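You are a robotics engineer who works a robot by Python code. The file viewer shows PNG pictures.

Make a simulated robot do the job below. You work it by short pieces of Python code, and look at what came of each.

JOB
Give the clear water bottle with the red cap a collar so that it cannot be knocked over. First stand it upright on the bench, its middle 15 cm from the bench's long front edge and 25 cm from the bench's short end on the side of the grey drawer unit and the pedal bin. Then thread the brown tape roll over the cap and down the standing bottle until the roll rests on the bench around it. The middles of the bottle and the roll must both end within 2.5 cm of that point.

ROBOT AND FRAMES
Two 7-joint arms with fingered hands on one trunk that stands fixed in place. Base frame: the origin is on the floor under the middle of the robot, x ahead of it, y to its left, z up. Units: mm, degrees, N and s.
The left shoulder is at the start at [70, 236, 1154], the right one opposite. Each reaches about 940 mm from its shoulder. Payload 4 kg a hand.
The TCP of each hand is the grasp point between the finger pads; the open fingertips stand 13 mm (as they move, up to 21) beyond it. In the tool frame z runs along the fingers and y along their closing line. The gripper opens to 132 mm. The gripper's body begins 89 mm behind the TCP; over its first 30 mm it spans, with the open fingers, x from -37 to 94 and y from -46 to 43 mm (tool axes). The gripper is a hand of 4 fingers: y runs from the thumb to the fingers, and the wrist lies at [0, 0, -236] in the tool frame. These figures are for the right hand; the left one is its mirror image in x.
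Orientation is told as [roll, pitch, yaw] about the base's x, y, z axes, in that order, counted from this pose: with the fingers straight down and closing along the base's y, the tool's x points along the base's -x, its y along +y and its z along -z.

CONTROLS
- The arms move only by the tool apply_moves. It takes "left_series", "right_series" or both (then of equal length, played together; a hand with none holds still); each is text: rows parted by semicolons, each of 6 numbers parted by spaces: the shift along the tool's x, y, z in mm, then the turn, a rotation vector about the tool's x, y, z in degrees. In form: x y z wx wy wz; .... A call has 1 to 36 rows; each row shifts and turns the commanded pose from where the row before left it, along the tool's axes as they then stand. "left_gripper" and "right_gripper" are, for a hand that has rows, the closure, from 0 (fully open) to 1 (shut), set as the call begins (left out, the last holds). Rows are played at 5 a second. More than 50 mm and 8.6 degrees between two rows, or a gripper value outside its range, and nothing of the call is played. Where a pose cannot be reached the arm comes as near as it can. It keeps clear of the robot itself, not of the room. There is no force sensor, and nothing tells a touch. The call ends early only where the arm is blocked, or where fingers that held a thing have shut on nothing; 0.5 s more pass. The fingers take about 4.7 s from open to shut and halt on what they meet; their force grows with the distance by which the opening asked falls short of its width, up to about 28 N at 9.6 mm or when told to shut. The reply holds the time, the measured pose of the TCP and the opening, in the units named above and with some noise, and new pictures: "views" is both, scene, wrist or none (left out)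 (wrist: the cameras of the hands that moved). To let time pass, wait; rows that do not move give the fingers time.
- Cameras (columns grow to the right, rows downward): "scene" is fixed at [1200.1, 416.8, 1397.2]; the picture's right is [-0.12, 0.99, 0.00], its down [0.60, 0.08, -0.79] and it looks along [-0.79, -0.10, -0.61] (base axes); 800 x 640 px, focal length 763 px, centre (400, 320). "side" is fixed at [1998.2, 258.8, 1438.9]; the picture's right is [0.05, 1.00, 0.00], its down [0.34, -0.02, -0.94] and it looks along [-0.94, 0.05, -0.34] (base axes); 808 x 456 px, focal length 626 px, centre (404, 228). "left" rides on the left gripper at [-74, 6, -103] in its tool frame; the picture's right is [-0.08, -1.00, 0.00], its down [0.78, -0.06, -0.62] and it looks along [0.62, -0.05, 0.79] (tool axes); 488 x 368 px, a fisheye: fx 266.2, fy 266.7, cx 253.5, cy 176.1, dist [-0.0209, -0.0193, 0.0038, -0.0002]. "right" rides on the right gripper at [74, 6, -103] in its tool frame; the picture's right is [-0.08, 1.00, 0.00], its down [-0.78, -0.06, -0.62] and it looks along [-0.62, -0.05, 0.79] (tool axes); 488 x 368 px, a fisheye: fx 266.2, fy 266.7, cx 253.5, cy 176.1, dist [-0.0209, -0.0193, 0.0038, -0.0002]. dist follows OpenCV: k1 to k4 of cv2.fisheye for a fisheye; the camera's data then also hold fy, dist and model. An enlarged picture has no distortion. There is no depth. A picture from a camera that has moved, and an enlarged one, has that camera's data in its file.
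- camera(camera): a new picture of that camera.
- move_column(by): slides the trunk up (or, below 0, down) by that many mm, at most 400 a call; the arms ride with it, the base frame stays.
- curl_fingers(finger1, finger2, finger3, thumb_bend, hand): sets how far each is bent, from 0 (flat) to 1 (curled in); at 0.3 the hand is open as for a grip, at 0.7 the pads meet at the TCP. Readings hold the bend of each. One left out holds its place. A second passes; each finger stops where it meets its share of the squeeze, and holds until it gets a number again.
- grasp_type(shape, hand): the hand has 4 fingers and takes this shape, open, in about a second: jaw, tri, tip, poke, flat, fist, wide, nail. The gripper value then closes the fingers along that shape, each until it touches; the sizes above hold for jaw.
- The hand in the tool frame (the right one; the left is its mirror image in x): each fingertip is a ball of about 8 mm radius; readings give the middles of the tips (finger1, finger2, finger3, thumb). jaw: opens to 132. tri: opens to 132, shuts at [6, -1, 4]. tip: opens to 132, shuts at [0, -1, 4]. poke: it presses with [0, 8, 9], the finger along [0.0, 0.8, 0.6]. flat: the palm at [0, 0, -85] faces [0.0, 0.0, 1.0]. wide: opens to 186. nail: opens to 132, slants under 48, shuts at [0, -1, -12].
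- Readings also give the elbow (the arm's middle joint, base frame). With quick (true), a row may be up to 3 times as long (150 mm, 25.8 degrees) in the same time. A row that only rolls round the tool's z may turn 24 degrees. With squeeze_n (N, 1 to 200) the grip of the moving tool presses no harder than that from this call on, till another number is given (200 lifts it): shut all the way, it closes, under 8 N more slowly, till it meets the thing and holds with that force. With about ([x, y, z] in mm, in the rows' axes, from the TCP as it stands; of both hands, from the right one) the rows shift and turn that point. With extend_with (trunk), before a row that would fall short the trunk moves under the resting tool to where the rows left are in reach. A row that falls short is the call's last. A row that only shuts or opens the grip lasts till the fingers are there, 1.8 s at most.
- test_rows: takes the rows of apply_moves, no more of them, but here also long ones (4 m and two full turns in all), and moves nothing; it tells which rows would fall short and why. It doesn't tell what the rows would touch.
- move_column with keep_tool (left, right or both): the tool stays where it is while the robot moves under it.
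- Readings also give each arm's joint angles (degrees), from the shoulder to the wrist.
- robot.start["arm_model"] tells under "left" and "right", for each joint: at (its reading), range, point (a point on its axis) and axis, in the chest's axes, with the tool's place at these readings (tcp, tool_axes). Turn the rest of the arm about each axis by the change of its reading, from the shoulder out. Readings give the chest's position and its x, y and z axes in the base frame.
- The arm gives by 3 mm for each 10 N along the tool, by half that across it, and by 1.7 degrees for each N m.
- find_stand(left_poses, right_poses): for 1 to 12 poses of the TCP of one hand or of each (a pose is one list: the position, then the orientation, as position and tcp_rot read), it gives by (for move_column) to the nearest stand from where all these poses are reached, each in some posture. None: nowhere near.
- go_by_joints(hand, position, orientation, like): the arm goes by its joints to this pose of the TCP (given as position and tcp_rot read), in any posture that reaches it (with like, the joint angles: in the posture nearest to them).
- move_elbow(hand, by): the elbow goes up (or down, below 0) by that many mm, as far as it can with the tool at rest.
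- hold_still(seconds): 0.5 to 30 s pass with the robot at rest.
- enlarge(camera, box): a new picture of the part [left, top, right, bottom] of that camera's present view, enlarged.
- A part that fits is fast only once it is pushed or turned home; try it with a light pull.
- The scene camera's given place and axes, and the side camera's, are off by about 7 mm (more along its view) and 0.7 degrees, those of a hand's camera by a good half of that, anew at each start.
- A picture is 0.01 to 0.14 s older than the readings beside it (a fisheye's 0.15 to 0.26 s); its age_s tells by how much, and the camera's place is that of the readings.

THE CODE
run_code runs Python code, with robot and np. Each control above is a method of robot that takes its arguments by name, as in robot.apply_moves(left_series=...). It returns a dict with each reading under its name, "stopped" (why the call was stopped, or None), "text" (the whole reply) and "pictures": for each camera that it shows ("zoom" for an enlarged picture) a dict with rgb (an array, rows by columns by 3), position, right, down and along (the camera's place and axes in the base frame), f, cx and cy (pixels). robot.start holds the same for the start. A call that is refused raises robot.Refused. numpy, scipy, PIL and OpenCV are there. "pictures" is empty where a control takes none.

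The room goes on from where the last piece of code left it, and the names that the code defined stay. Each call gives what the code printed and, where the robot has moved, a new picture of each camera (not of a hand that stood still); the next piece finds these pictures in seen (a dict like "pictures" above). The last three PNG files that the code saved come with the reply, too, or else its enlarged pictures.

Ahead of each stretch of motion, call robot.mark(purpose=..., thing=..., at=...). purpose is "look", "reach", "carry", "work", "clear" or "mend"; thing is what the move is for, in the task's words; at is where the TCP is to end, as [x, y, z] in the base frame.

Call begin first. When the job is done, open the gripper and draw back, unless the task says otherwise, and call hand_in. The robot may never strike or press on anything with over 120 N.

Request:
begin()

```text
The code runs in /workdir/runs/start0.
time: 0.0
left_position: [386.7, 405.8, 1056.1]
left_tcp_rot: [0.0, 0.0, 0.0]
left_width: 131.9
left_shape: jaw
left_bend: [0.3, 0.3, 0.3, 0.3]
left_fingertips: [[-23.3, 73.8, 5.2], [0.3, 73.4, 5.3], [23.4, 73.8, 4.9], [-0.3, -75.9, 3.7]]
left_joint angles: [2.2, 137.8, 6.1, 122.2, -65.5, 43.1, -136.3]
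left_elbow: [90.6, 468.5, 1418.0]
right_position: [556.2, 62.0, 996.3]
right_tcp_rot: [-0.1, 0.1, 0.0]
right_width: 131.8
right_shape: jaw
right_bend: [0.3, 0.3, 0.3, 0.3]
right_fingertips: [[23.4, 73.3, 4.8], [-0.2, 73.9, 5.3], [-22.8, 74.4, 4.5], [-0.2, -75.0, 4.1]]
right_joint angles: [120.2, -5.9, -110.1, 68.1, -80.4, 36.3, 71.7]
right_elbow: [370.1, -172.1, 1316.3]
trunk travel left (down, up): [-633.0, 307.0]
chest position: [3.3, 1.4, 1153.8]
chest axes: [[1.0, 0.0004, -0.003], [-0.0004, 1.0, -0.0018], [0.003, 0.0018, 1.0]]
at 0 s; pictures: scene, right, left, side
```

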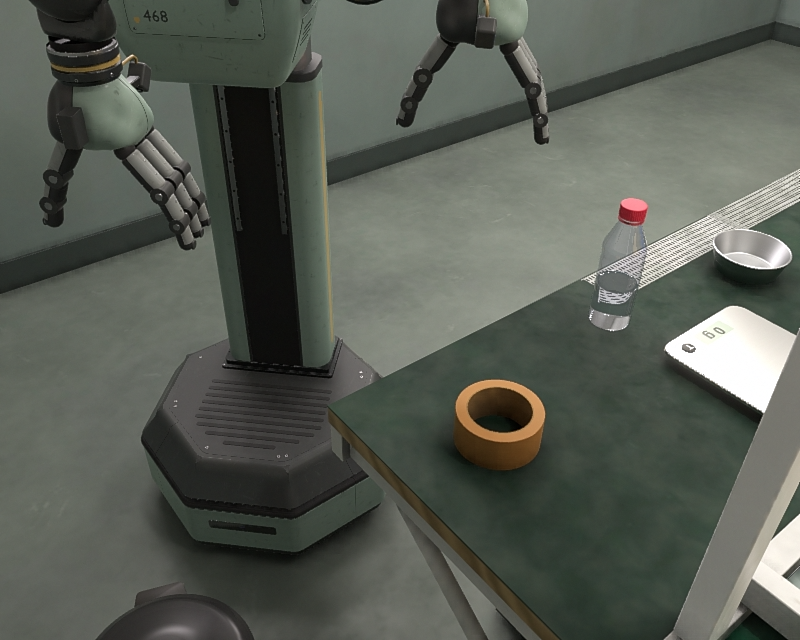

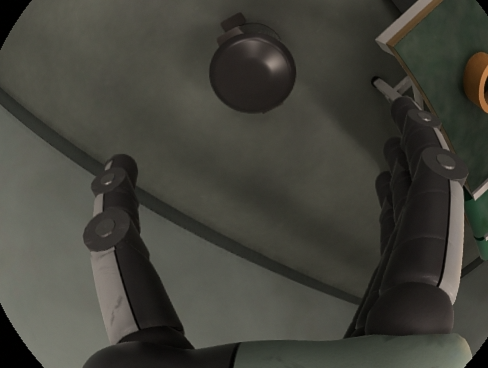

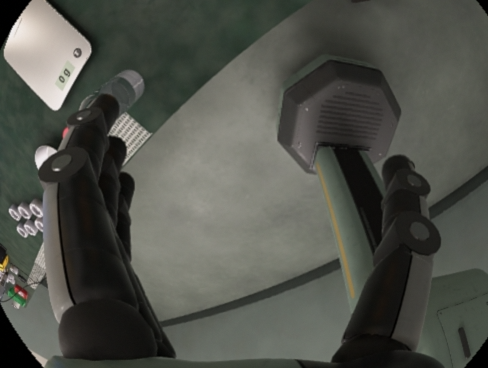

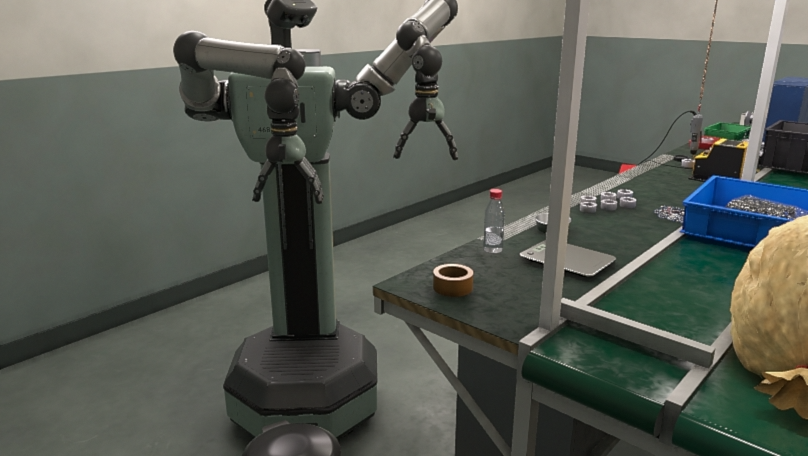

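```python
import numpy as np, cv2, json
from PIL import Image
print(robot.start.keys())
print(robot.start["arm_model"])
S=robot.start["pictures"]
for k,p in S.items():
    print(k,{a:(b if a!='rgb' else b.shape) for a,b in p.items()})
r=robot.enlarge(camera="scene",box=[540,180,700,340]); zb=r["pictures"]["zoom"]
r=robot.enlarge(camera="scene",box=[420,350,580,490]); zt=r["pictures"]["zoom"]
r=robot.enlarge(camera="side",box=[360,170,580,370]); zs=r["pictures"]["zoom"]
print({a:(b if a!='rgb' else b.shape) for a,b in zs.items()})
```

```text
dict_keys(['stopped', 'text', 'time', 'left_position', 'left_tcp_rot', 'left_width', 'left_shape', 'left_bend', 'left_fingertips', 'left_joint angles', 'left_elbow', 'right_position', 'right_tcp_rot', 'right_width', 'right_shape', 'right_bend', 'right_fingertips', 'right_joint angles', 'right_elbow', 'trunk travel left (down, up)', 'chest position', 'chest axes', 'pictures', 'arm_model'])
{'left': {'at': [2.22, 137.77, 6.1, 122.18, -65.54, 43.1, -136.26], 'range': [[-66.0, 170.0], [-23.0, 147.0], [-147.0, 147.0], [2.0, 144.0], [-84.0, 84.0], [-115.0, 115.0], [-172.0, 172.0]], 'point': [[66.5, 160.2, 0.8], [66.5, 233.4, 0.9], [63.3, 303.3, 78.1], [86.8, 463.9, 261.9], [342.1, 361.6, 199.6], [379.4, 400.5, 142.6], [379.7, 400.7, 87.6]], 'axis': [[0.0, -1.0, -0.0018], [0.9991, -0.0001, 0.0418], [0.031, -0.6707, -0.7411], [0.1342, 0.7375, -0.6619], [-0.5013, -0.5256, -0.6873], [-0.7225, 0.6913, -0.0018], [-0.0052, -0.0029, 1.0]], 'slides': [False, False, False, False, False, False, False], 'tcp': [380.7, 401.2, -93.7], 'tool_axes': [[-1.0, -0.0001, -0.0052], [-0.0001, 1.0, 0.0029], [0.0052, 0.0029, -1.0]]}, 'right': {'at': [120.2, -5.91, -110.13, 68.07, -80.38, 36.31, 71.65], 'range': [[-66.0, 170.0], [-23.0, 147.0], [-147.0, 147.0], [2.0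, 144.0], [-84.0, 84.0], [-115.0, 115.0], [-172.0, 172.0]], 'point': [[66.5, -164.3, 0.2], [66.5, -237.6, 0.1], [155.9, -227.0, 52.5], [367.4, -172.8, 164.0], [504.7, 72.7, 145.9], [549.1, 58.2, 82.9], [549.4, 58.3, 27.9]], 'axis': [[0.0, -1.0, -0.0018], [0.5057, 0.0016, -0.8627], [0.8581, 0.102, 0.5032], [-0.5053, 0.341, 0.7927], [0.7622, -0.2544, 0.5953], [0.3145, 0.9493, 0.003], [0.0046, 0.0017, -1.0]], 'slides': [False, False, False, False, False, False, False], 'tcp': [550.2, 58.6, -153.5], 'tool_axes': [[-1.0, -0.0004, -0.0046], [-0.0004, 1.0, 0.0017], [0.0046, 0.0017, -1.0]]}}
scene {'position': array([1200.1,  416.8, 1397.2]), 'right': array([-0.125 ,  0.9922,  0.    ]), 'down': array([ 0.6036,  0.0761, -0.7937]), 'along': array([-0.7874, -0.0992, -0.6084]), 'f': 762.8, 'cx': 400.0, 'cy': 320.0, 'age_s': 0.026, 'rgb': (640, 800, 3)}
right {'position': array([ 481.7,   68.6, 1098.6]), 'right': array([ 0.0779,  0.997 , -0.0015]), 'down': array([ 0.7867, -0.0606,  0.6143]), 'along': array([ 0.6124, -0.049 , -0.789 ]), 'f': 266.2, 'cx': 253.5, 'cy': 176.1, 'fy': 266.7, 'dist': array([-0.0209, -0.0193,  0.0038, -0.0002]), 'model': 'fisheye', 'age_s': 0.226, 'rgb': (368, 488, 3)}
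left {'position': array([ 459.4,  411.6, 1158.9]), 'right': array([ 7.860e-02, -9.969e-01,  6.000e-04]), 'down': array([-0.7841, -0.0615,  0.6176]), 'along': array([-0.6157, -0.049 , -0.7865]), 'f': 266.2, 'cx': 253.5, 'cy': 176.1, 'fy': 266.7, 'dist': array([-0.0209, -0.0193,  0.0038, -0.0002]), 'model': 'fisheye', 'age_s': 0.179, 'rgb': (368, 488, 3)}
side {'position': array([1998.2,  258.8, 1438.9]), 'right': array([0.0528, 0.9986, 0.    ]), 'down': array([ 0.3418, -0.0181, -0.9396]), 'along': array([-0.9383,  0.0497, -0.3423]), 'f': 626.4, 'cx': 404.0, 'cy': 228.0, 'age_s': 0.027, 'rgb': (456, 808, 3)}
{'position': array([1998.2,  258.8, 1438.9]), 'right': array([0.0528, 0.9986, 0.    ]), 'down': array([ 0.3418, -0.0181, -0.9396]), 'along': array([-0.9383,  0.0497, -0.3423]), 'f': 1428.2, 'cx': 253.5, 'cy': 132.2, 'age_s': 0.027, 'rgb': (456, 808, 3)}
at 0 s; pictures: 002_zoom.png, 003_zoom.png, 004_zoom.png
```

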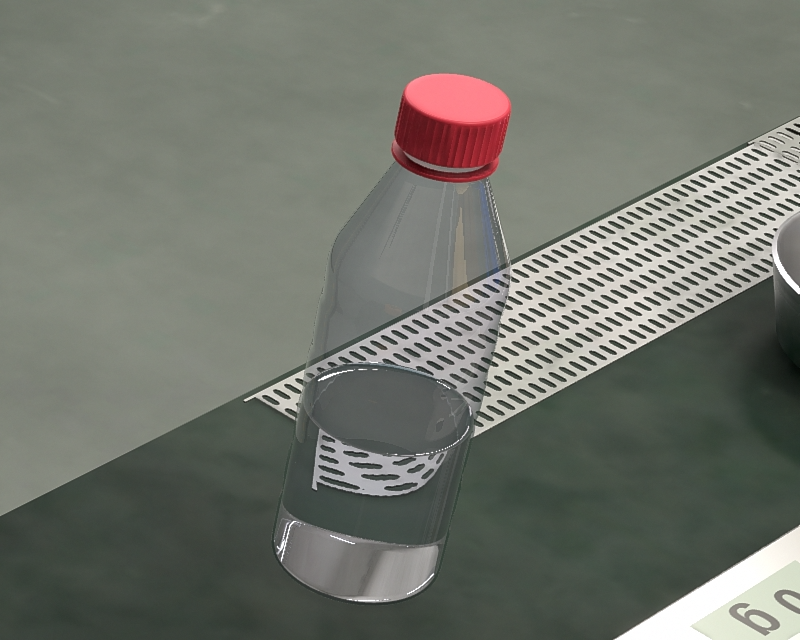

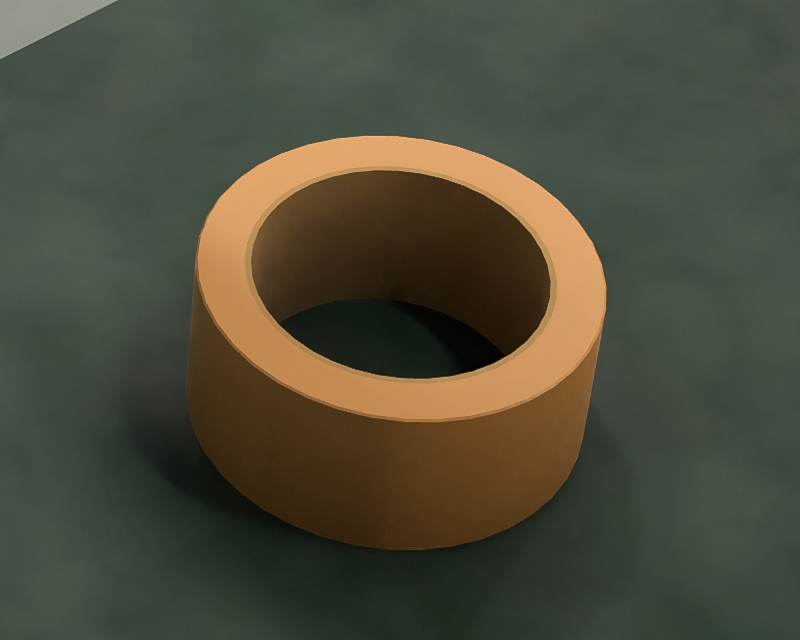

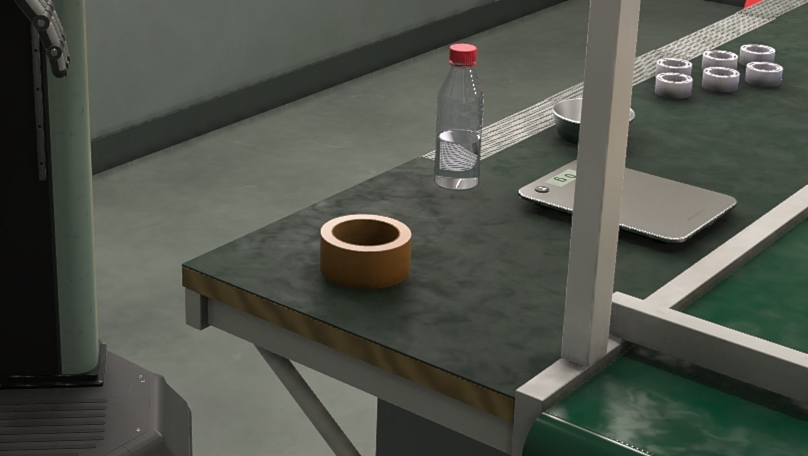

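```python
def ray(p,u,v):
    if p.get('model')=='fisheye':
        K=np.array([[p['f'],0,p['cx']],[0,p['fy'],p['cy']],[0,0,1.]])
        xy=cv2.fisheye.undistortPoints(np.array([[[u,v]]],float),K,np.array(p['dist'],float))[0,0]
    else:
        xy=np.array([(u-p['cx'])/p['f'],(v-p['cy'])/p.get('fy',p['f'])])
    d=xy[0]*np.array(p['right'])+xy[1]*np.array(p['down'])+np.array(p['along'])
    return np.array(p['position'],float),d/np.linalg.norm(d)
def proj(p,X):
    X=np.atleast_2d(np.array(X,float))-np.array(p['position'])
    c=np.stack([X@np.array(p['right']),X@np.array(p['down']),X@np.array(p['along'])],1)
    if p.get('model')=='fisheye':
        r=np.hypot(c[:,0],c[:,1]); th=np.arctan2(r,c[:,2]); k=p['dist']
        td=th*(1+k[0]*th**2+k[1]*th**4+k[2]*th**6+k[3]*th**8)
        return np.stack([p['cx']+p['f']*td*c[:,0]/r,p['cy']+p['fy']*td*c[:,1]/r],1)
    return np.stack([p['cx']+p['f']*c[:,0]/c[:,2],p['cy']+p.get('fy',p['f'])*c[:,1]/c[:,2]],1)
def tri(*rays):
    A=np.zeros((3,3));b=np.zeros(3)
    for o,d in rays:
        M=np.eye(3)-np.outer(d,d);A+=M;b+=M@o
    X=np.linalg.solve(A,b)
    return X,[np.linalg.norm(np.cross(X-o,d)) for o,d in rays]
def onz(r,z):
    o,d=r; return o+d*(z-o[2])/d[2]
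np.set_printoptions(precision=1,suppress=True)
print('corner',tri(ray(S['scene'],329,405),ray(zs,183,265),ray(S['right'],387,43)))
print('cap',tri(ray(zb,457,98),ray(zs,463,47)))
print('roll',tri(ray(zt,401,272),ray(zs,366,232)))
print('strip',tri(ray(zb,245,400),ray(zs,423,157)))
z1=robot.enlarge(camera="scene",box=[300,360,440,472])["pictures"]["zoom"]
z2=robot.enlarge(camera="right",box=[360,0,488,130])["pictures"]["zoom"]
z3=robot.enlarge(camera="left",box=[0,0,220,170])["pictures"]["zoom"]
```

```text
corner (array([536.1, 251.3, 746.8]), [np.float64(5.890738548812925), np.float64(5.581666035438524), np.float64(1.6386188480319093)])
cap (array([342.8, 600.2, 940.7]), [np.float64(1.9907438456854687), np.float64(1.990743845685907)])
roll (array([582.7, 453.5, 805.3]), [np.float64(2.9836761877786424), np.float64(2.9836761877785136)])
strip (array([254.4, 569.7, 764.5]), [np.float64(5.163578663721254), np.float64(5.16357866372139)])
at 0 s; pictures: 005_zoom.png, 006_zoom.png, 007_zoom.png
```

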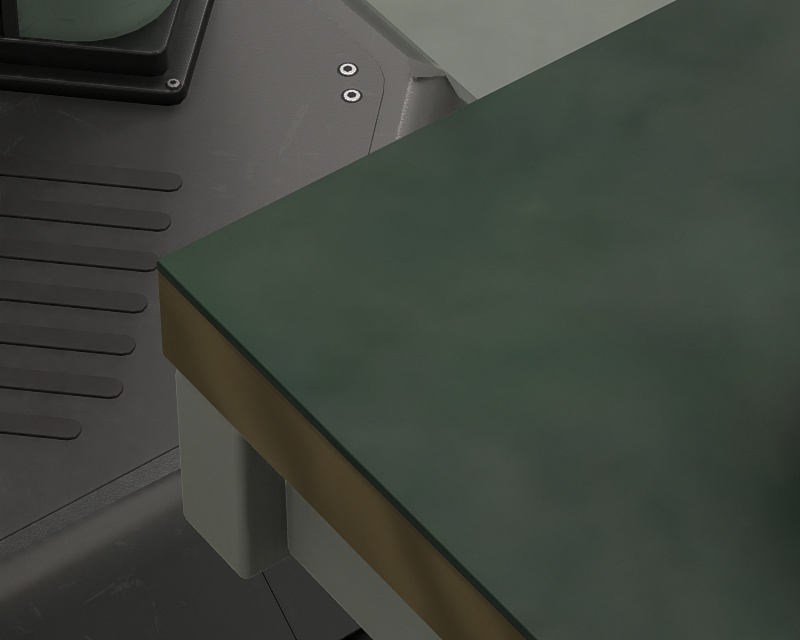

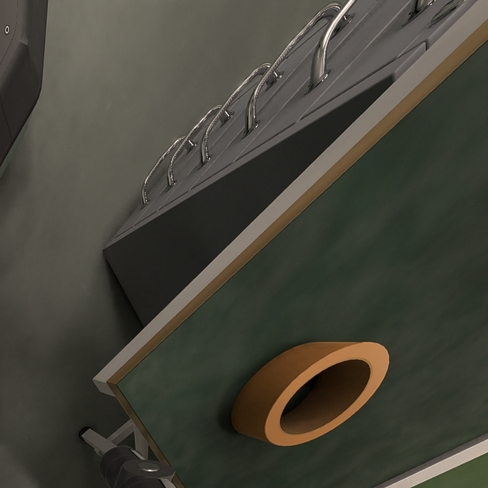

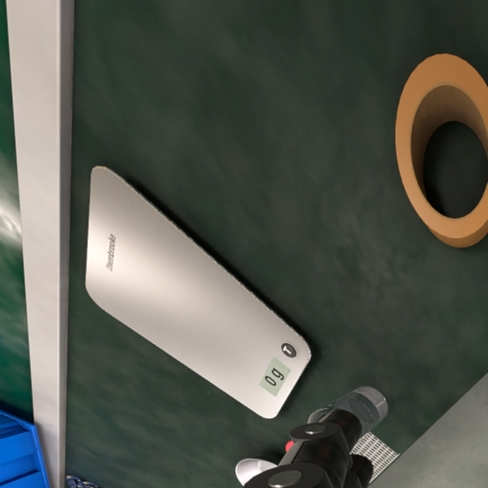

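```python
def Z(cam,box): return robot.enlarge(camera=cam,box=box)["pictures"]["zoom"]
zL_scene=Z("scene",[385,10,565,154])
zR_scene=Z("scene",[30,120,220,272])
zH_side=Z("side",[240,90,470,220])
from scipy.spatial.transform import Rotation as Rot
R0=np.diag([-1.,1,-1])
def Rtool(rpy): return Rot.from_euler('xyz',rpy,degrees=True).as_matrix()@R0
def tips(r,h): 
    return np.array(r[h+'_position'])+np.array(r[h+'_fingertips'])@Rtool(r[h+'_tcp_rot']).T
st=robot.start
print(proj(zL_scene,tips(st,'left')));print(proj(zR_scene,tips(st,'right')))
print(proj(zH_side,tips(st,'left')));print(proj(zH_side,tips(st,'right')))
for z in (z2,z3): print({a:(b if a!='rgb' else b.shape) for a,b in z.items()})
```

```text
[[727.3 568.7]
 [723.  529.7]
 [722.2 491.4]
 [127.6 494.4]]
[[771.7 432.2]
 [743.6 483.1]
 [714.3 529.4]
 [161.6 438.9]]
[[759.6 239. ]
 [755.  231.7]
 [751.6 224.1]
 [557.1 232.3]]
[[286.1 371.2]
 [284.6 382.1]
 [282.9 391.1]
 [ 64.1 383.5]]
{'position': array([ 481.7,   68.6, 1098.6]), 'right': array([ 0.1,  1. , -0. ]), 'down': array([ 0.8, -0.1,  0.6]), 'along': array([ 0.6, -0. , -0.8]), 'f': 249.1, 'cx': -46.5, 'cy': 534.1, 'age_s': 0.226, 'rgb': (488, 488, 3)}
{'position': array([ 459.4,  411.6, 1158.9]), 'right': array([ 0.1, -1. ,  0. ]), 'down': array([-0.8, -0.1,  0.6]), 'along': array([-0.6, -0. , -0.8]), 'f': 230.0, 'cx': 493.0, 'cy': 493.0, 'age_s': 0.179, 'rgb': (488, 488, 3)}
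at 0 s; pictures: 008_zoom.png, 009_zoom.png, 010_zoom.png
```

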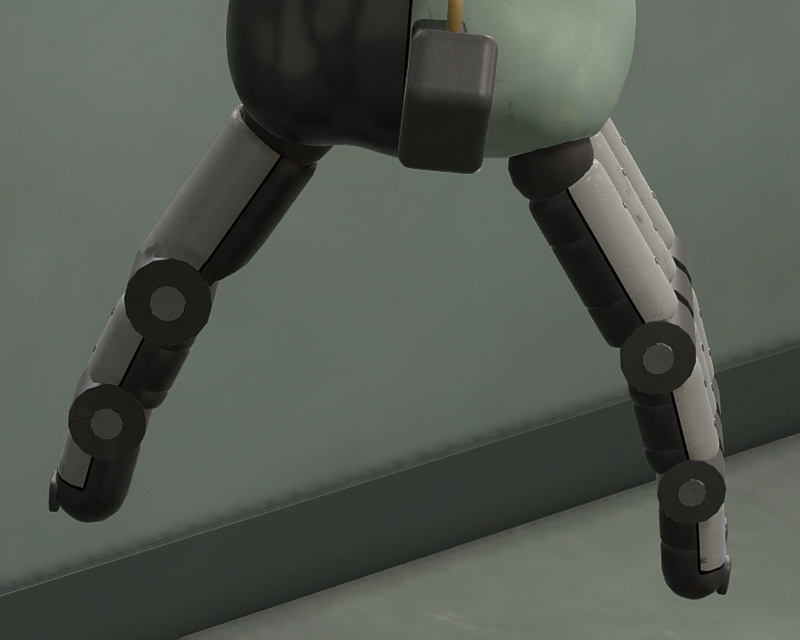

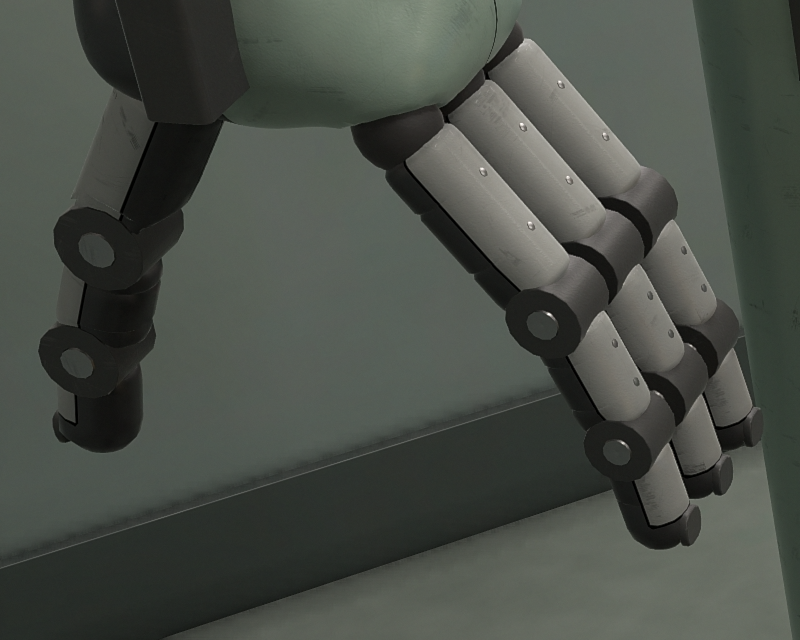

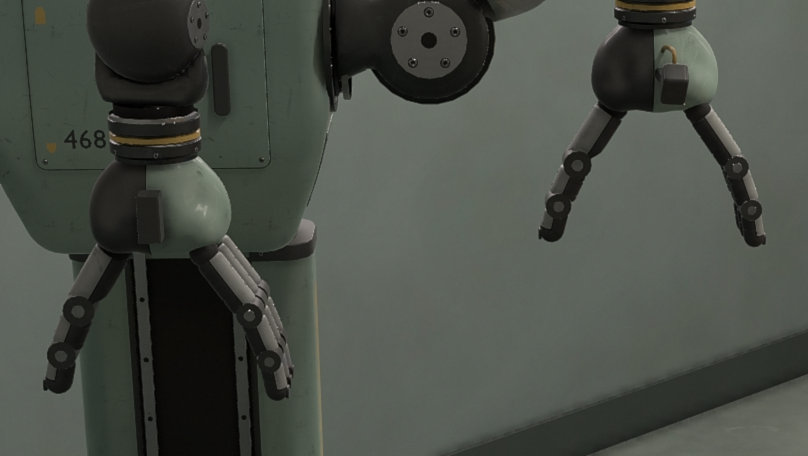

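```python
zsc_scene=Z("scene",[655,290,790,398])
zsc_side=Z("side",[470,180,620,268])
zsc_left=Z("left",[50,30,160,145])
```

```text
at 0 s; pictures: 011_zoom.png, 012_zoom.png, 013_zoom.png
```

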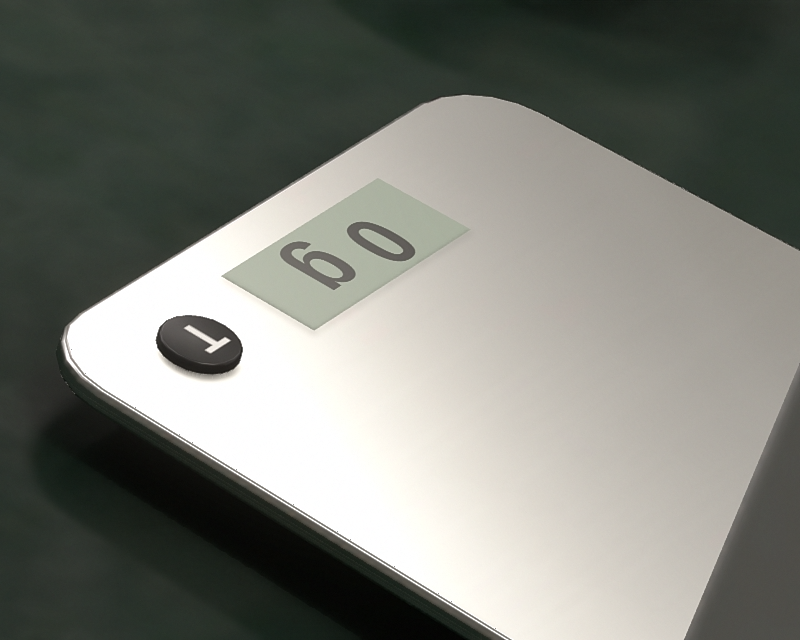

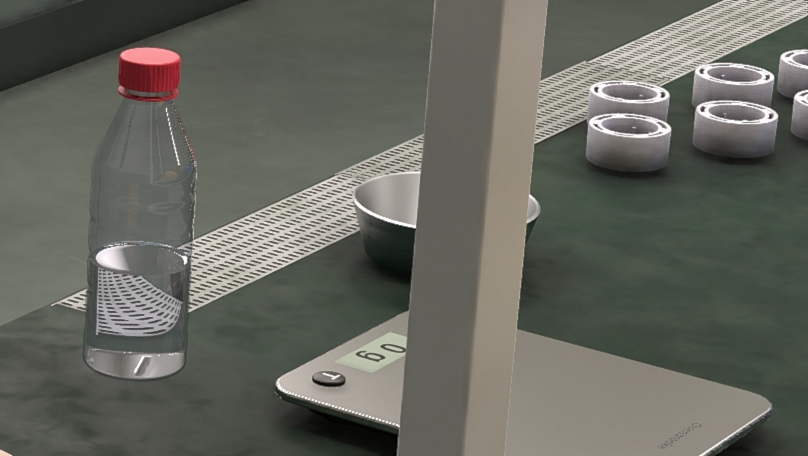

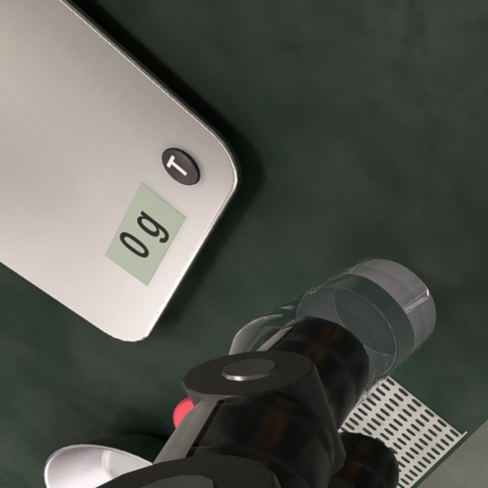

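```python
zc_side=Z("side",[360,245,495,321])
zc_right=Z("right",[365,15,425,75])
zb_left=Z("left",[270,45,410,185])
```

```text
at 0 s; pictures: 014_zoom.png, 015_zoom.png, 016_zoom.png
```

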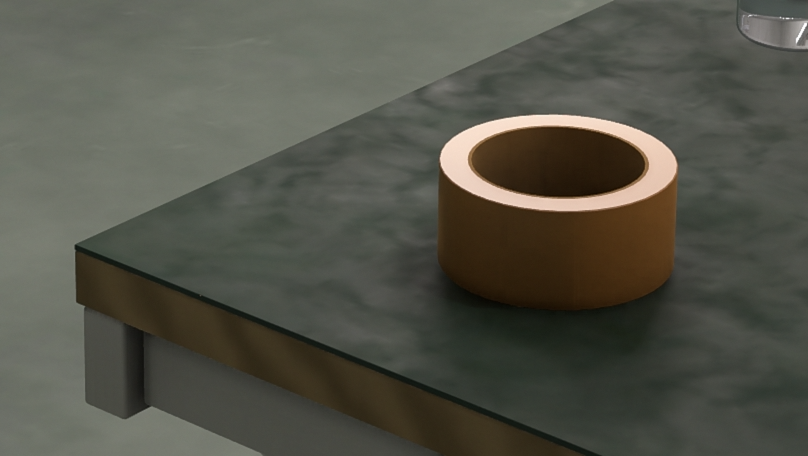

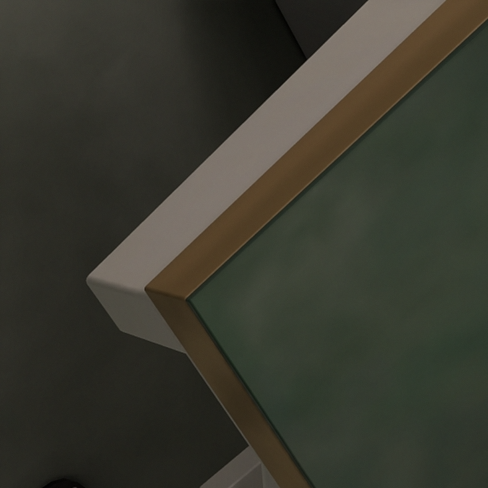

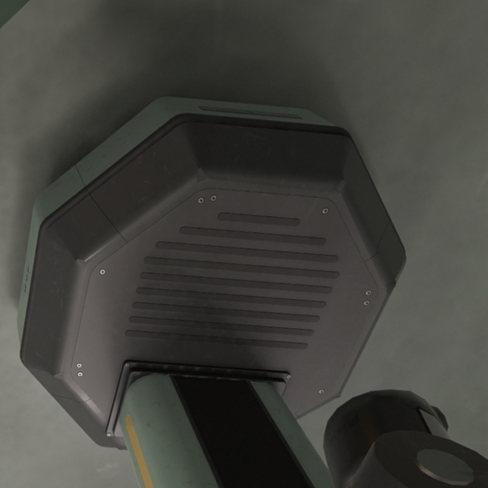

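```python
zb_scene=Z("scene",[135,320,395,528])
zb_side=Z("side",[215,315,385,411])
```

```text
at 0 s; pictures: 017_zoom.png, 018_zoom.png
```

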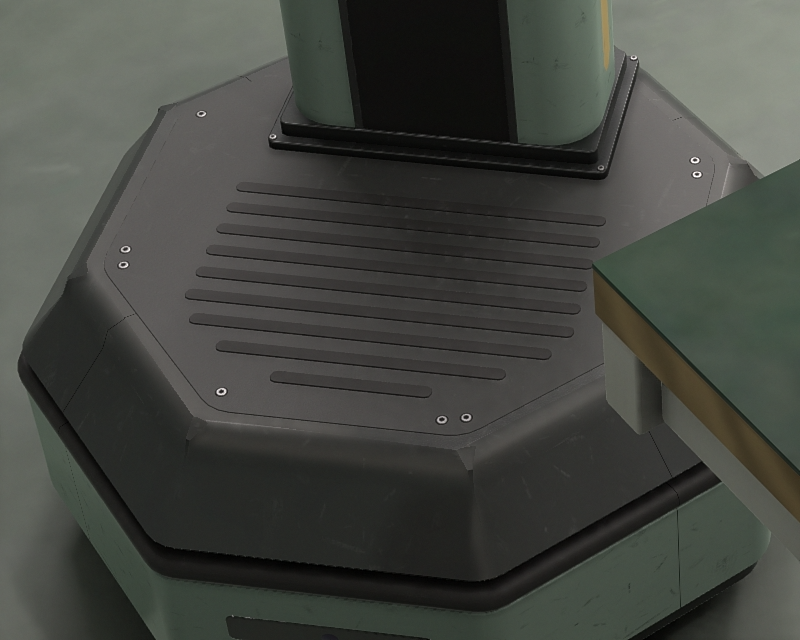

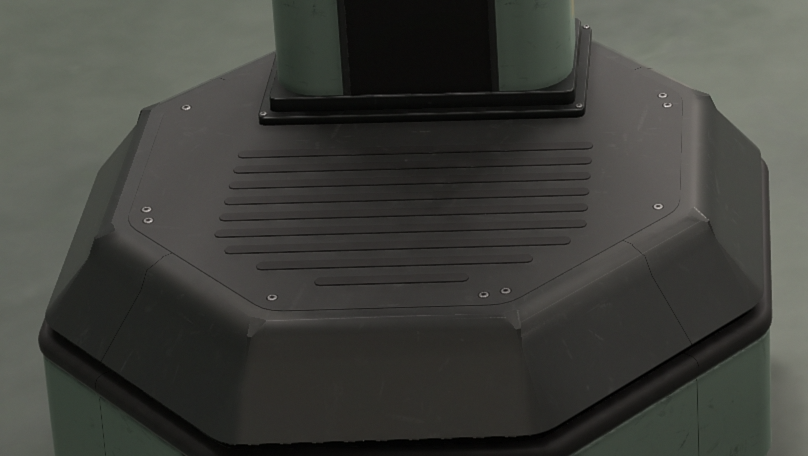

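```python
from scipy.optimize import least_squares
CAMS=['scene','side','left','right']
def corr(p,c):
    Rc=np.stack([p['right'],p['down'],p['along']],1).astype(float)
    q=dict(p); q['position']=np.array(p['position'])+Rc@c[:3]
    R2=Rc@Rot.from_rotvec(np.radians(c[3:6])).as_matrix()
    q['right'],q['down'],q['along']=R2[:,0],R2[:,1],R2[:,2]
    return q
obs={ # name: list of (cam,pic,u,v)
'corner':[('scene',z1,157,261),('side',zc_side,75,245.5),('right',zc_right,191,300)],
'cap':[('scene',zb,457.5,98.5),('side',zsc_side,150.5,55.5)],
'strip':[('scene',zb,244,400),('side',zsc_side,51,304.5),('left',zsc_left,467,432)],
'd1':[('scene',zsc_scene,221,276),('side',zsc_side,335,362),('left',zsc_left,186,217)],
'd2':[('scene',zsc_scene,314,330),('side',zsc_side,372,373),('left',zsc_left,141,181)],
'd3':[('scene',zsc_scene,470,229),('left',zsc_left,105,256)],
'd4':[('scene',zsc_scene,378,178),('left',zsc_left,148,286)],
's1':[('scene',zb_scene,201.5,114),('side',zb_side,186.5,107),('left',zb_left,321.5,392)],
's2':[('scene',zb_scene,125.5,249),('side',zb_side,146.5,209.5),('left',zb_left,366.5,303)],
's3':[('scene',zb_scene,123.5,265),('side',zb_side,148.5,220.5),('left',zb_left,368.5,293)],
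's4':[('scene',zb_scene,221.5,392),('side',zb_side,272,297.5),('left',zb_left,325,211)],
's5':[('scene',zb_scene,442,420),('side',zb_side,484,294.5),('left',zb_left,213.5,198.5)],
's6':[('scene',zb_scene,466.5,417.5),('side',zb_side,505.5,290.5),('left',zb_left,200.5,200.5)],
's7':[('side',zb_side,658,206.5),('left',zb_left,102.5,272)],
's8':[('scene',zb_scene,697,174.5),('side',zb_side,667.5,105),('left',zb_left,79.5,365.5)],
's9':[('scene',zb_scene,695,160),('side',zb_side,662.5,95.5),('left',zb_left,80,374.5)],
'jL1':[('scene',zL_scene,167,303),('side',zH_side,577,165)],
'jL2':[('scene',zL_scene,106,424),('side',zH_side,558,206.5)],
'jL3':[('scene',zL_scene,658,358),('side',zH_side,737,167.5)],
'jL4':[('scene',zL_scene,692,492.5),('side',zH_side,752,210.5)],
'jR1':[('scene',zR_scene,95.5,250),('side',zH_side,77,312)],
'jR2':[('scene',zR_scene,76,363),('side',zH_side,60.5,356.5)],
'jR3':[('scene',zR_scene,542,325),('side',zH_side,249,316)],
'jR4':[('scene',zR_scene,616,452),('side',zH_side,268.5,362.5)],
}
tl=tips(st,'left');tr=tips(st,'right')
known=[('scene',zL_scene,691,569,tl[0]),('scene',zL_scene,93,488,tl[3]),('scene',zR_scene,657,518,tr[2]),('scene',zR_scene,104,418,tr[3]),
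('side',zH_side,754,237,tl[0]),('side',zH_side,551,230.5,tl[3]),('side',zH_side,276,389.5,tr[2]),('side',zH_side,58,381,tr[3])]
names=list(obs)
def BA():
    names=list(obs)
    X0=[tri(*[ray(p,u,v) for c,p,u,v in obs[n]])[0] for n in names]
    def res(x):
        C={c:x[6*i:6*i+6] for i,c in enumerate(CAMS)}; P=x[24:].reshape(-1,3); r=[]
        for n,X in zip(names,P):
            for c,p,u,v in obs[n]:
                r+=list((proj(corr(p,C[c]),X)[0]-[u,v])/1.0)
        for c,p,u,v,X in known:
            s=p['f']/np.linalg.norm(X-p['position'])*1.0
            r+=list((proj(corr(p,C[c]),X)[0]-[u,v])/s)
        for c in CAMS:
            k=1 if c in('scene','side') else .6
            r+=list(C[c][:3]/(np.array([4,4,7])*k))+list(C[c][3:]/(0.45*k))
        zs_=np.array([P[i][2] for i,n in enumerate(names) if n[0]=='s' and n[1].isdigit()]); r+=list((zs_-zs_.mean())/0.5)
        zs_=np.array([P[i][2] for i,n in enumerate(names) if n[0]=='d']); r+=list((zs_-zs_.mean())/0.3)
        r.append((P[names.index('strip')][2]-P[names.index('corner')][2]-0.5)/0.7)
        return np.array(r)
    s=least_squares(res,np.r_[np.zeros(24),np.ravel(X0)],loss='soft_l1')
    C={c:s.x[6*i:6*i+6] for i,c in enumerate(CAMS)}; P=dict(zip(names,s.x[24:].reshape(-1,3)))
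    return C,P,s
C,P,s=BA()
np.set_printoptions(precision=2,suppress=True,linewidth=160)
print(C);
for n in P: print(n,P[n])
print(s.fun)
```

```text
{'scene': array([ 3.18,  2.03,  7.65,  0.13,  0.58, -0.55]), 'side': array([ 1.54, -0.44, -0.93, -0.06,  0.1 ,  0.  ]), 'left': array([-0.83, -0.22,  4.34,  0.13, -0.3 , -0.14]), 'right': array([-0.56,  0.62,  2.56, -0.07, -0.07,  0.  ])}
corner [541.33 259.28 750.01]
cap [320.99 612.05 932.39]
strip [224.8  580.76 750.64]
d1 [365.7  713.9  768.59]
d2 [382.69 730.71 768.69]
d3 [339.93 773.2  768.53]
d4 [323.31 756.3  768.57]
s1 [ -83.91 -185.59  252.77]
s2 [  64.58 -189.84  252.74]
s3 [  79.9  -185.65  252.73]
s4 [185.41 -80.65 252.7 ]
s5 [189.77  67.65 252.73]
s6 [185.62  82.7  252.72]
s7 [ 80.74 187.61 252.7 ]
s8 [-67.65 191.89 252.71]
s9 [-83.12 187.81 252.68]
jL1 [ 397.73  348.77 1104.13]
jL2 [ 396.94  334.66 1073.  ]
jL3 [ 419.41  464.66 1105.67]
jL4 [ 417.91  476.53 1073.28]
jR1 [ 566.76    5.23 1044.27]
jR2 [ 566.65   -8.15 1013.57]
jR3 [ 588.99  121.33 1045.87]
jR4 [ 587.53  132.34 1013.41]
[ 0.21  0.12 -0.44 -0.37 -0.03  0.03 -0.05 -0.01  0.09  0.   -0.09 -0.14  0.08  0.42 -0.12  0.05  0.17  0.1  -0.47 -0.2   0.04  0.03 -0.07  0.29  0.65 -0.3
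  0.47  0.21  0.03 -0.26  0.06 -0.43 -0.17  0.06 -0.53  0.23  0.15 -0.22 -0.23  0.32 -0.2  -0.1   0.15  0.24 -0.18 -0.12 -0.02  0.16  0.15 -0.04 -0.22 -0.03
 -0.12 -0.19  0.01 -0.19  0.12  0.1   0.2  -0.12 -0.01 -0.23 -0.11  0.15 -0.26 -0.25 -0.15 -0.13  0.3   0.18  0.19  0.09  0.05 -0.09  0.11 -0.07 -0.12  0.18
  0.   -0.19 -0.21  0.07 -0.18  0.29  0.2  -0.4   0.06  0.1  -0.07 -0.07  0.23  0.22 -0.05 -0.05  0.18  0.16 -0.04 -0.02  0.13  0.06  0.07  0.04 -0.24 -0.09
  0.02  0.04 -0.07 -0.13  0.04  0.08 -0.14 -0.22 -0.02 -0.03  0.08  0.1   0.05  0.06 -0.15 -0.17  0.39 -0.12 -0.8  -0.26  0.95 -0.6  -0.88  0.09 -0.26  0.37
  0.21  0.18  0.63  0.03  0.1   0.72  0.8   0.51  1.09  0.29  1.28 -1.22  0.38 -0.11 -0.13 -0.13  0.22  0.01 -0.35 -0.09  1.03  0.47 -1.09 -0.53 -0.23  0.26
  0.61 -0.26 -0.26  0.02  0.11  0.04  0.01 -0.05  0.02  0.01 -0.05 -0.02 -0.08 -0.03  0.32 -0.21 -0.08  0.18]
at 0 s; pictures: none, as the robot has not moved
```

```python
ZB=750.2
def cp(c,p): return corr(p,C[c])
K=P['corner'][:2]
long_pts=[onz(ray(cp('scene',z1),678,0),ZB),onz(ray(cp('scene',zb),0,516),ZB),onz(ray(cp('scene',zb),800,115),ZB),onz(ray(cp('side',zc_side),616,0),ZB),onz(ray(cp('left',z3),488,373),ZB)]
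short_pts=[onz(ray(cp('scene',z1),536,640),ZB),onz(ray(cp('side',zc_side),603,455),ZB),onz(ray(cp('scene',S['scene']),563,640),ZB)]
for q in long_pts+short_pts:
    d=q[:2]-K; print(q,np.degrees(np.arctan2(d[1],d[0])),np.linalg.norm(d))
# roll: top face mask
def contour_pts(p,mask):
    cs,h=cv2.findContours(mask.astype(np.uint8),cv2.RETR_CCOMP,cv2.CHAIN_APPROX_NONE)
    cs=sorted(cs,key=cv2.contourArea,reverse=True); return [c[:,0,:].astype(float)+.5 for c in cs]
def circ(Q):
    A=np.c_[2*Q[:,0],2*Q[:,1],np.ones(len(Q))]; x=np.linalg.lstsq(A,(Q[:,:2]**2).sum(1),rcond=None)[0]
    r=np.sqrt(x[2]+x[0]**2+x[1]**2); return x[:2],r,np.std(np.linalg.norm(Q[:,:2]-x[:2],axis=1))
for z in (796,798,800,802):
  for c,p,thr in (('scene',zt,175),('side',zc_side,190),('right',z2,140)):
    rgb=p['rgb'].astype(int); m=(rgb[...,0]>thr)&(rgb[...,0]-rgb[...,2]>40)
    cs=contour_pts(p,m); q=cp(c,p)
    print(z,c,[circ(np.array([onz(ray(q,u,v),z) for u,v in k[::3]])) for k in cs[:2]])
```

```text
[441.83 359.37 750.2 ] 134.83151660378866 141.13739212212982
[310.94 490.12 750.2 ] 134.9435817982308 326.14235775727224
[-33.05 834.95 750.2 ] 134.93547981481692 813.2086235050269
[271.47 531.25 750.2 ] 134.7773324561392 383.13423663480177
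[381.45 416.39 750.2 ] 135.49893828406522 224.15583856892638
[634.38 351.99 750.2 ] 44.89453529366387 131.35118021195075
[738.71 459.13 750.2 ] 45.35711135793348 280.892668636781
[809.08 527.72 750.2 ] 45.073035322847474 379.1438434967413
796 scene [(array([567.62, 462.89]), np.float64(49.394790219710785), np.float64(0.22272523815373338)), (array([567.77, 462.4 ]), np.float64(36.7995751523218), np.float64(0.4114183611527481))]
796 side [(array([568.58, 463.02]), np.float64(48.28328753444259), np.float64(0.6654174486703319)), (array([567.66, 462.84]), np.float64(38.083380205499715), np.float64(0.236602087488573))]
796 right [(array([565.34, 458.85]), np.float64(48.310120023427544), np.float64(0.4169168645856005)), (array([566.35, 459.13]), np.float64(36.8025879189036), np.float64(0.3075134732703132))]
798 scene [(array([569.73, 462.74]), np.float64(49.22873732159067), np.float64(0.2219764917552536)), (array([569.88, 462.26]), np.float64(36.67586420878467), np.float64(0.41003527579279436))]
798 side [(array([573.03, 462.39]), np.float64(48.13325367013915), np.float64(0.6633497528629505)), (array([572.11, 462.21]), np.float64(37.965041190289064), np.float64(0.2358668781169428))]
798 right [(array([564.8 , 456.25]), np.float64(47.98907893898184), np.float64(0.41414627651282127)), (array([565.8 , 456.53]), np.float64(36.55801922956677), np.float64(0.30546991678788177))]
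800 scene [(array([571.84, 462.59]), np.float64(49.0626844234739), np.float64(0.2212277453567781)), (array([571.98, 462.11]), np.float64(36.552153265256514), np.float64(0.40865219043284984))]
800 side [(array([577.47, 461.76]), np.float64(47.98321980582433), np.float64(0.6612820570555689)), (array([576.56, 461.58]), np.float64(37.84670217507502), np.float64(0.2351316687452865))]
800 right [(array([564.25, 453.65]), np.float64(47.66803785453523), np.float64(0.411375688440048)), (array([565.25, 453.93]), np.float64(36.31345054023283), np.float64(0.3034263603054489))]
802 scene [(array([573.94, 462.45]), np.float64(48.89663152534322), np.float64(0.22047899895829684)), (array([574.09, 461.97]), np.float64(36.42844232171346), np.float64(0.4072691050728968))]
802 side [(array([581.91, 461.13]), np.float64(47.8331859415184), np.float64(0.6592143612481806)), (array([581.  , 460.95]), np.float64(37.72836315986144), np.float64(0.2343964593736409))]
802 right [(array([563.71, 451.05]), np.float64(47.3469967700883), np.float64(0.40860510036726466)), (array([564.7 , 451.33]), np.float64(36.06888185088772), np.float64(0.30138280382302435))]
at 0 s; pictures: none, as the robot has not moved
```

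```python
u_=np.array([-1,1])/2**.5; v_=np.array([1,1])/2**.5
T=K+250*u_+150*v_; print('target',T)
B0=P['cap'][:2].copy(); ROLL=np.array([566.5,463.0])
def axisdist(q,u,v,c):
    o,d=ray(q,u,v); t=((c-o[:2])@d[:2])/(d[:2]@d[:2]); X=o+t*d
    n=np.array([-d[1],d[0]]);n/=np.linalg.norm(n)
    return round(float((X[:2]-c)@n),1),round(float(X[2]-ZB),1)
q=cp('side',zsc_side)
for uv in [(120,60),(182,60),(119,85),(180,85),(122,102),(174,102),(92,165),(197,168),(88,250),(192,250),(83,350),(187,352)]: print(uv,axisdist(q,*uv,B0))
q=cp('scene',zb)
for uv in [(402,97),(512,103),(329,255),(511,268),(302,400),(476,425),(273,545),(440,572)]: print(uv,axisdist(q,*uv,B0))
def ring(c,r,z,n=60):
    a=np.linspace(0,2*np.pi,n); return np.c_[c[0]+r*np.cos(a),c[1]+r*np.sin(a),np.full(n,z)]
def draw(q,curves,fn,col=(0,255,255)):
    im=np.ascontiguousarray(q['rgb']).copy()
    for cv in curves:
        uv=proj(q,cv); cv2.polylines(im,[np.round((uv-.5)*16).astype(np.int32)],False,col,1,cv2.LINE_AA,4)
    Image.fromarray(im).save(fn)
def bottle(c,z=ZB): return [ring(c,27,z+h) for h in (0,120)]+[ring(c,15.5,z+182)]
def roll(c,z=ZB): return [ring(c,49.3,z),ring(c,49.3,z+45),ring(c,36.5,z+45)]
draw(cp('scene',S['scene']),bottle(B0)+roll(ROLL)+bottle(T)+roll(T),'o1.png')
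draw(cp('scene',zb),bottle(B0),'o2.png')
draw(cp('left',z3),bottle(B0)+roll(ROLL)+[ring(T,49,ZB)],'o3.png')
print('bowl',onz(ray(cp('scene',S['scene']),752,249),ZB+40),'post',tri(ray(cp('scene',S['scene']),740,560),ray(cp('side',S['side']),551,290)), onz(ray(cp('side',S['side']),549,325),ZB+15))
```

```text
target [470.62 542.12]
(120, 60) (16.2, 178.9)
(182, 60) (-17.1, 180.5)
(119, 85) (16.1, 164.7)
(180, 85) (-16.8, 166.2)
(122, 102) (14.0, 155.0)
(174, 102) (-14.1, 156.4)
(92, 165) (28.7, 118.0)
(197, 168) (-28.6, 119.2)
(88, 250) (28.6, 68.1)
(192, 250) (-28.5, 71.3)
(83, 350) (28.8, 8.0)
(187, 352) (-29.1, 10.4)
(402, 97) (16.5, 179.6)
(512, 103) (-16.3, 183.9)
(329, 255) (28.6, 119.3)
(511, 268) (-27.8, 126.8)
(302, 400) (27.8, 62.3)
(476, 425) (-28.9, 65.9)
(273, 545) (27.6, 0.9)
(440, 572) (-29.1, 4.3)
bowl [164.46 831.01 790.2 ] post (array([770.76, 658.17, 840.11]), [np.float64(6.632741878904161), np.float64(6.632741878904144)]) [795.03 646.42 765.2 ]
at 0 s; pictures: o1.png, o2.png, o3.png
```

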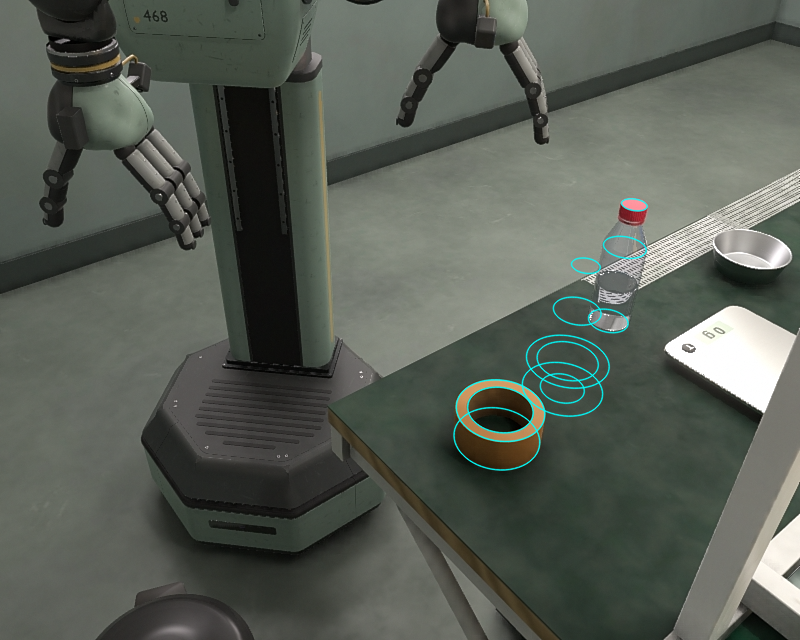

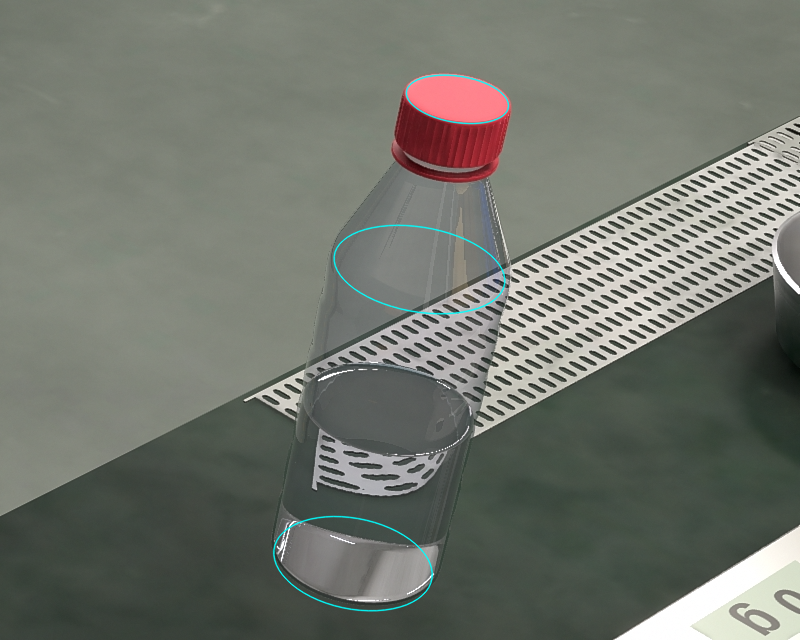

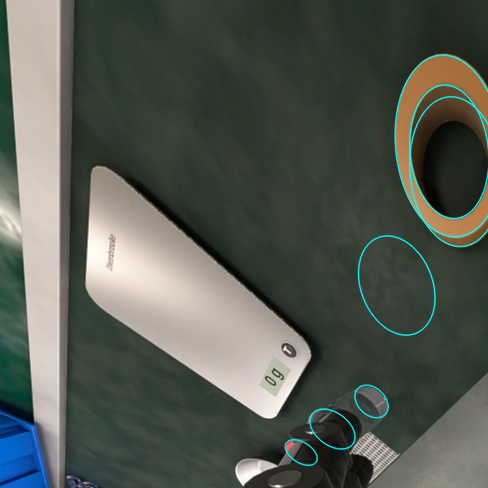

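```python
AM=robot.start['arm_model']['left']
def fk(q,r=st):
    pts=np.array(AM['point'],float);ax=np.array(AM['axis'],float)
    Rr=np.eye(3);t=np.zeros(3);out=[]
    for i in range(7):
        p=Rr@pts[i]+t;a=Rr@ax[i];out.append(p)
        Ri=Rot.from_rotvec(a/np.linalg.norm(a)*np.radians(q[i]-AM['at'][i])).as_matrix()
        Rr=Ri@Rr;t=Ri@(t-p)+p
    A=np.array(r['chest axes']).T;c=np.array(r['chest position'])
    return c+A@(Rr@np.array(AM['tcp'])+t),A@Rr@np.array(AM['tool_axes']).T,np.array([c+A@p for p in out])
def Rh(th,psi): return Rtool([0,-th,psi])
print(Rh(70,0))
lo,hi=np.array(AM['range']).T
def ik(p,R,q0,w=0.002,ez=None):
    def f(q):
        X,RR,J=fk(q)
        r=np.r_[X-p,3*np.degrees(Rot.from_matrix(RR@R.T).as_rotvec()),w*(q-q0)]
        return np.r_[r,0.02*(J[3][2]-ez)] if ez is not None else r
    s=least_squares(f,np.clip(q0,lo+.1,hi-.1),bounds=(lo,hi)); return s.x,np.abs(s.fun[:6]).max()
from scipy.spatial.transform import Slerp
def rows_from(p0,R0_,poses):
    rows=[];p,R=np.array(p0,float),R0_
    for pn,Rn in poses:
        rows.append(np.r_[R.T@(pn-p),np.degrees(Rot.from_matrix(R.T@Rn).as_rotvec())]);p,R=np.array(pn,float),Rn
    return np.array(rows)
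def txt(rows): return '; '.join(' '.join('%.3f'%x for x in r) for r in rows)
def lin(p0,Ra,p1,Rb,n):
    sl=Slerp([0,1],Rot.from_matrix([Ra,Rb])); return [(np.array(p0)+(np.array(p1)-p0)*t,sl(t).as_matrix()) for t in np.arange(1,n+1)/n]
p0=np.array(st['left_position']);Rs=Rtool(st['left_tcp_rot'])
def fw(psi): return np.array([np.cos(np.radians(psi)),np.sin(np.radians(psi)),0])
for th,pb,pt,pr in [(68,70,70,70),(68,50,50,65),(68,40,40,60)]:
    way=[(np.r_[B0,850]-80*fw(pb),Rh(th,pb)),(np.r_[B0,838]-9*fw(pb),Rh(th,pb)),(np.r_[T,838]-9*fw(pt),Rh(th,pt)),(np.r_[T,838]-75*fw(pt),Rh(th,pt)),
         (np.r_[ROLL,788]-8*fw(pr),Rh(th,pr)),(np.r_[ROLL,995]-8*fw(pr),Rh(th,pr)),(np.r_[T,995]-8*fw(pt),Rh(th,pt)),(np.r_[T,788]-8*fw(pt),Rh(th,pt)),(np.r_[T,830]-120*fw(pt),Rh(th,pt))]
    print(th,pb,pt,pr,robot.test_rows(left_series=txt(rows_from(p0,Rs,way)))['text'])
    q=np.array(st['left_joint angles']);pp,RR=p0,Rs
    for pn,Rn in way:
        for a,b in lin(pp,RR,pn,Rn,5): q,e=ik(a,b,q)
        pp,RR=pn,Rn; print(q.round(0),round(e,1),fk(q)[2][3].round(0))
```

```text
[[-0.34  0.    0.94]
 [ 0.    1.    0.  ]
 [-0.94  0.   -0.34]]
68 70 70 70 left hand would fall short: row 1, 2, 3, 4, 5, 6, 7, 8, 9 (row 1: joint 4 at its end (1 is at the shoulder); short by 181.0 mm and 65.0 degrees; the last pose is in reach with the trunk moved by 100.0 mm; with extend_with the robot looks for a place from which the rows are in reach)
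left fingertips at the last pose, as now bent (base frame): [[364.0, 465.0, 851.0], [361.0, 457.0, 829.0], [358.0, 449.0, 808.0], [501.0, 405.0, 830.0]]
[-61. 147.   0. 144. -84. -47.   3.] 38.3 [ 340.  424. 1268.]
[-66. 145.  -4. 133. -84. -53.   2.] 17.0 [ 342.  434. 1241.]
[-66. 147.  18. 118. -84. -40. -20.] 21.5 [ 353.  416. 1247.]
[-63. 147.  22. 126. -84. -36. -18.] 43.0 [ 348.  414. 1263.]
[-66. 147.  26. 109. -69. -36. -40.] 53.5 [ 354.  413. 1250.]
[-45. 147.  30. 116. -84. -25. -43.] 33.3 [ 300.  411. 1348.]
[-36. 147.  13. 130. -84. -29. -32.] 16.8 [ 269.  418. 1373.]
[-66. 147.  13. 116. -72. -41. -26.] 35.7 [ 352.  418. 1246.]
[-63. 147.  26. 130. -84. -33. -16.] 57.8 [ 349.  413. 1264.]
68 50 50 65 left hand would fall short: row 1, 2, 3, 4, 5, 6, 7, 8, 9 (row 1: joint 4 at its end (1 is at the shoulder); short by 195.0 mm and 58.0 degrees; another posture of the arm reaches the last pose; with extend_with the robot looks for a place from which the rows are in reach)
left fingertips at the last pose, as now bent (base frame): [[345.0, 506.0, 851.0], [339.0, 499.0, 829.0], [333.0, 493.0, 808.0], [453.0, 402.0, 830.0]]
[ -43.  122.  -60.  144.   84.  -61. -172.] 36.5 [ 192.  543. 1264.]
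[ -49.  121.  -49.  134.   84.  -67. -172.] 17.1 [ 203.  545. 1241.]
[ -62.  116.   -2.  127.   44.  -89. -160.] 0.0 [ 220.  546. 1199.]
[ -66.  133.   -7.  136.   42. -101. -141.] 0.0 [ 294.  493. 1222.]
[-66. 147.  24. 111. -67. -40. -43.] 47.9 [ 354.  413. 1249.]
[-45. 147.  29. 119. -84. -28. -43.] 26.7 [ 300.  411. 1348.]
[-34. 142.   5. 139. -82. -52. -36.] 0.0 [ 250.  444. 1367.]
[ -66.  115.    6.  123.    4.  -85. -124.] 5.9 [ 221.  547. 1187.]
[ -66.  124.    1.  141.   17. -104. -127.] 5.9 [ 260.  523. 1204.]
68 40 40 60 left hand would fall short: row 1, 2, 3, 4, 5, 6, 7, 8, 9 (row 1: joint 4 at its end (1 is at the shoulder); short by 199.0 mm and 54.0 degrees; another posture of the arm reaches the last pose; with extend_with the robot looks for a place from which the rows are in reach)
left fingertips at the last pose, as now bent (base frame): [[340.0, 528.0, 851.0], [334.0, 523.0, 829.0], [327.0, 517.0, 808.0], [430.0, 407.0, 830.0]]
[ -34.  122.  -76.  142.   84.  -41. -172.] 40.0 [ 166.  545. 1282.]
[ -44.  120.  -59.  132.   84.  -51. -172.] 19.3 [ 185.  550. 1249.]
[ -66.  137.  -22.  126.   74.  -81. -162.] 0.0 [ 306.  480. 1228.]
[ -62.  147.  -20.  138.   19.  -93. -106.] 0.0 [ 336.  433. 1262.]
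[-66. 147.  22. 112. -64. -45. -46.] 42.0 [ 353.  414. 1249.]
[-45. 147.  28. 121. -84. -32. -44.] 20.1 [ 300.  412. 1348.]
[-11. 132. -16. 142. -46. -62. -84.] 0.0 [ 143.  498. 1371.]
[-66. 137.  -8. 123.  -2. -83. -97.] 0.2 [ 311.  476. 1228.]
[ -65.  136.   -8.  142.   -2. -102.  -98.] 0.0 [ 306.  481. 1228.]
at 0 s; pictures: scene, side
```

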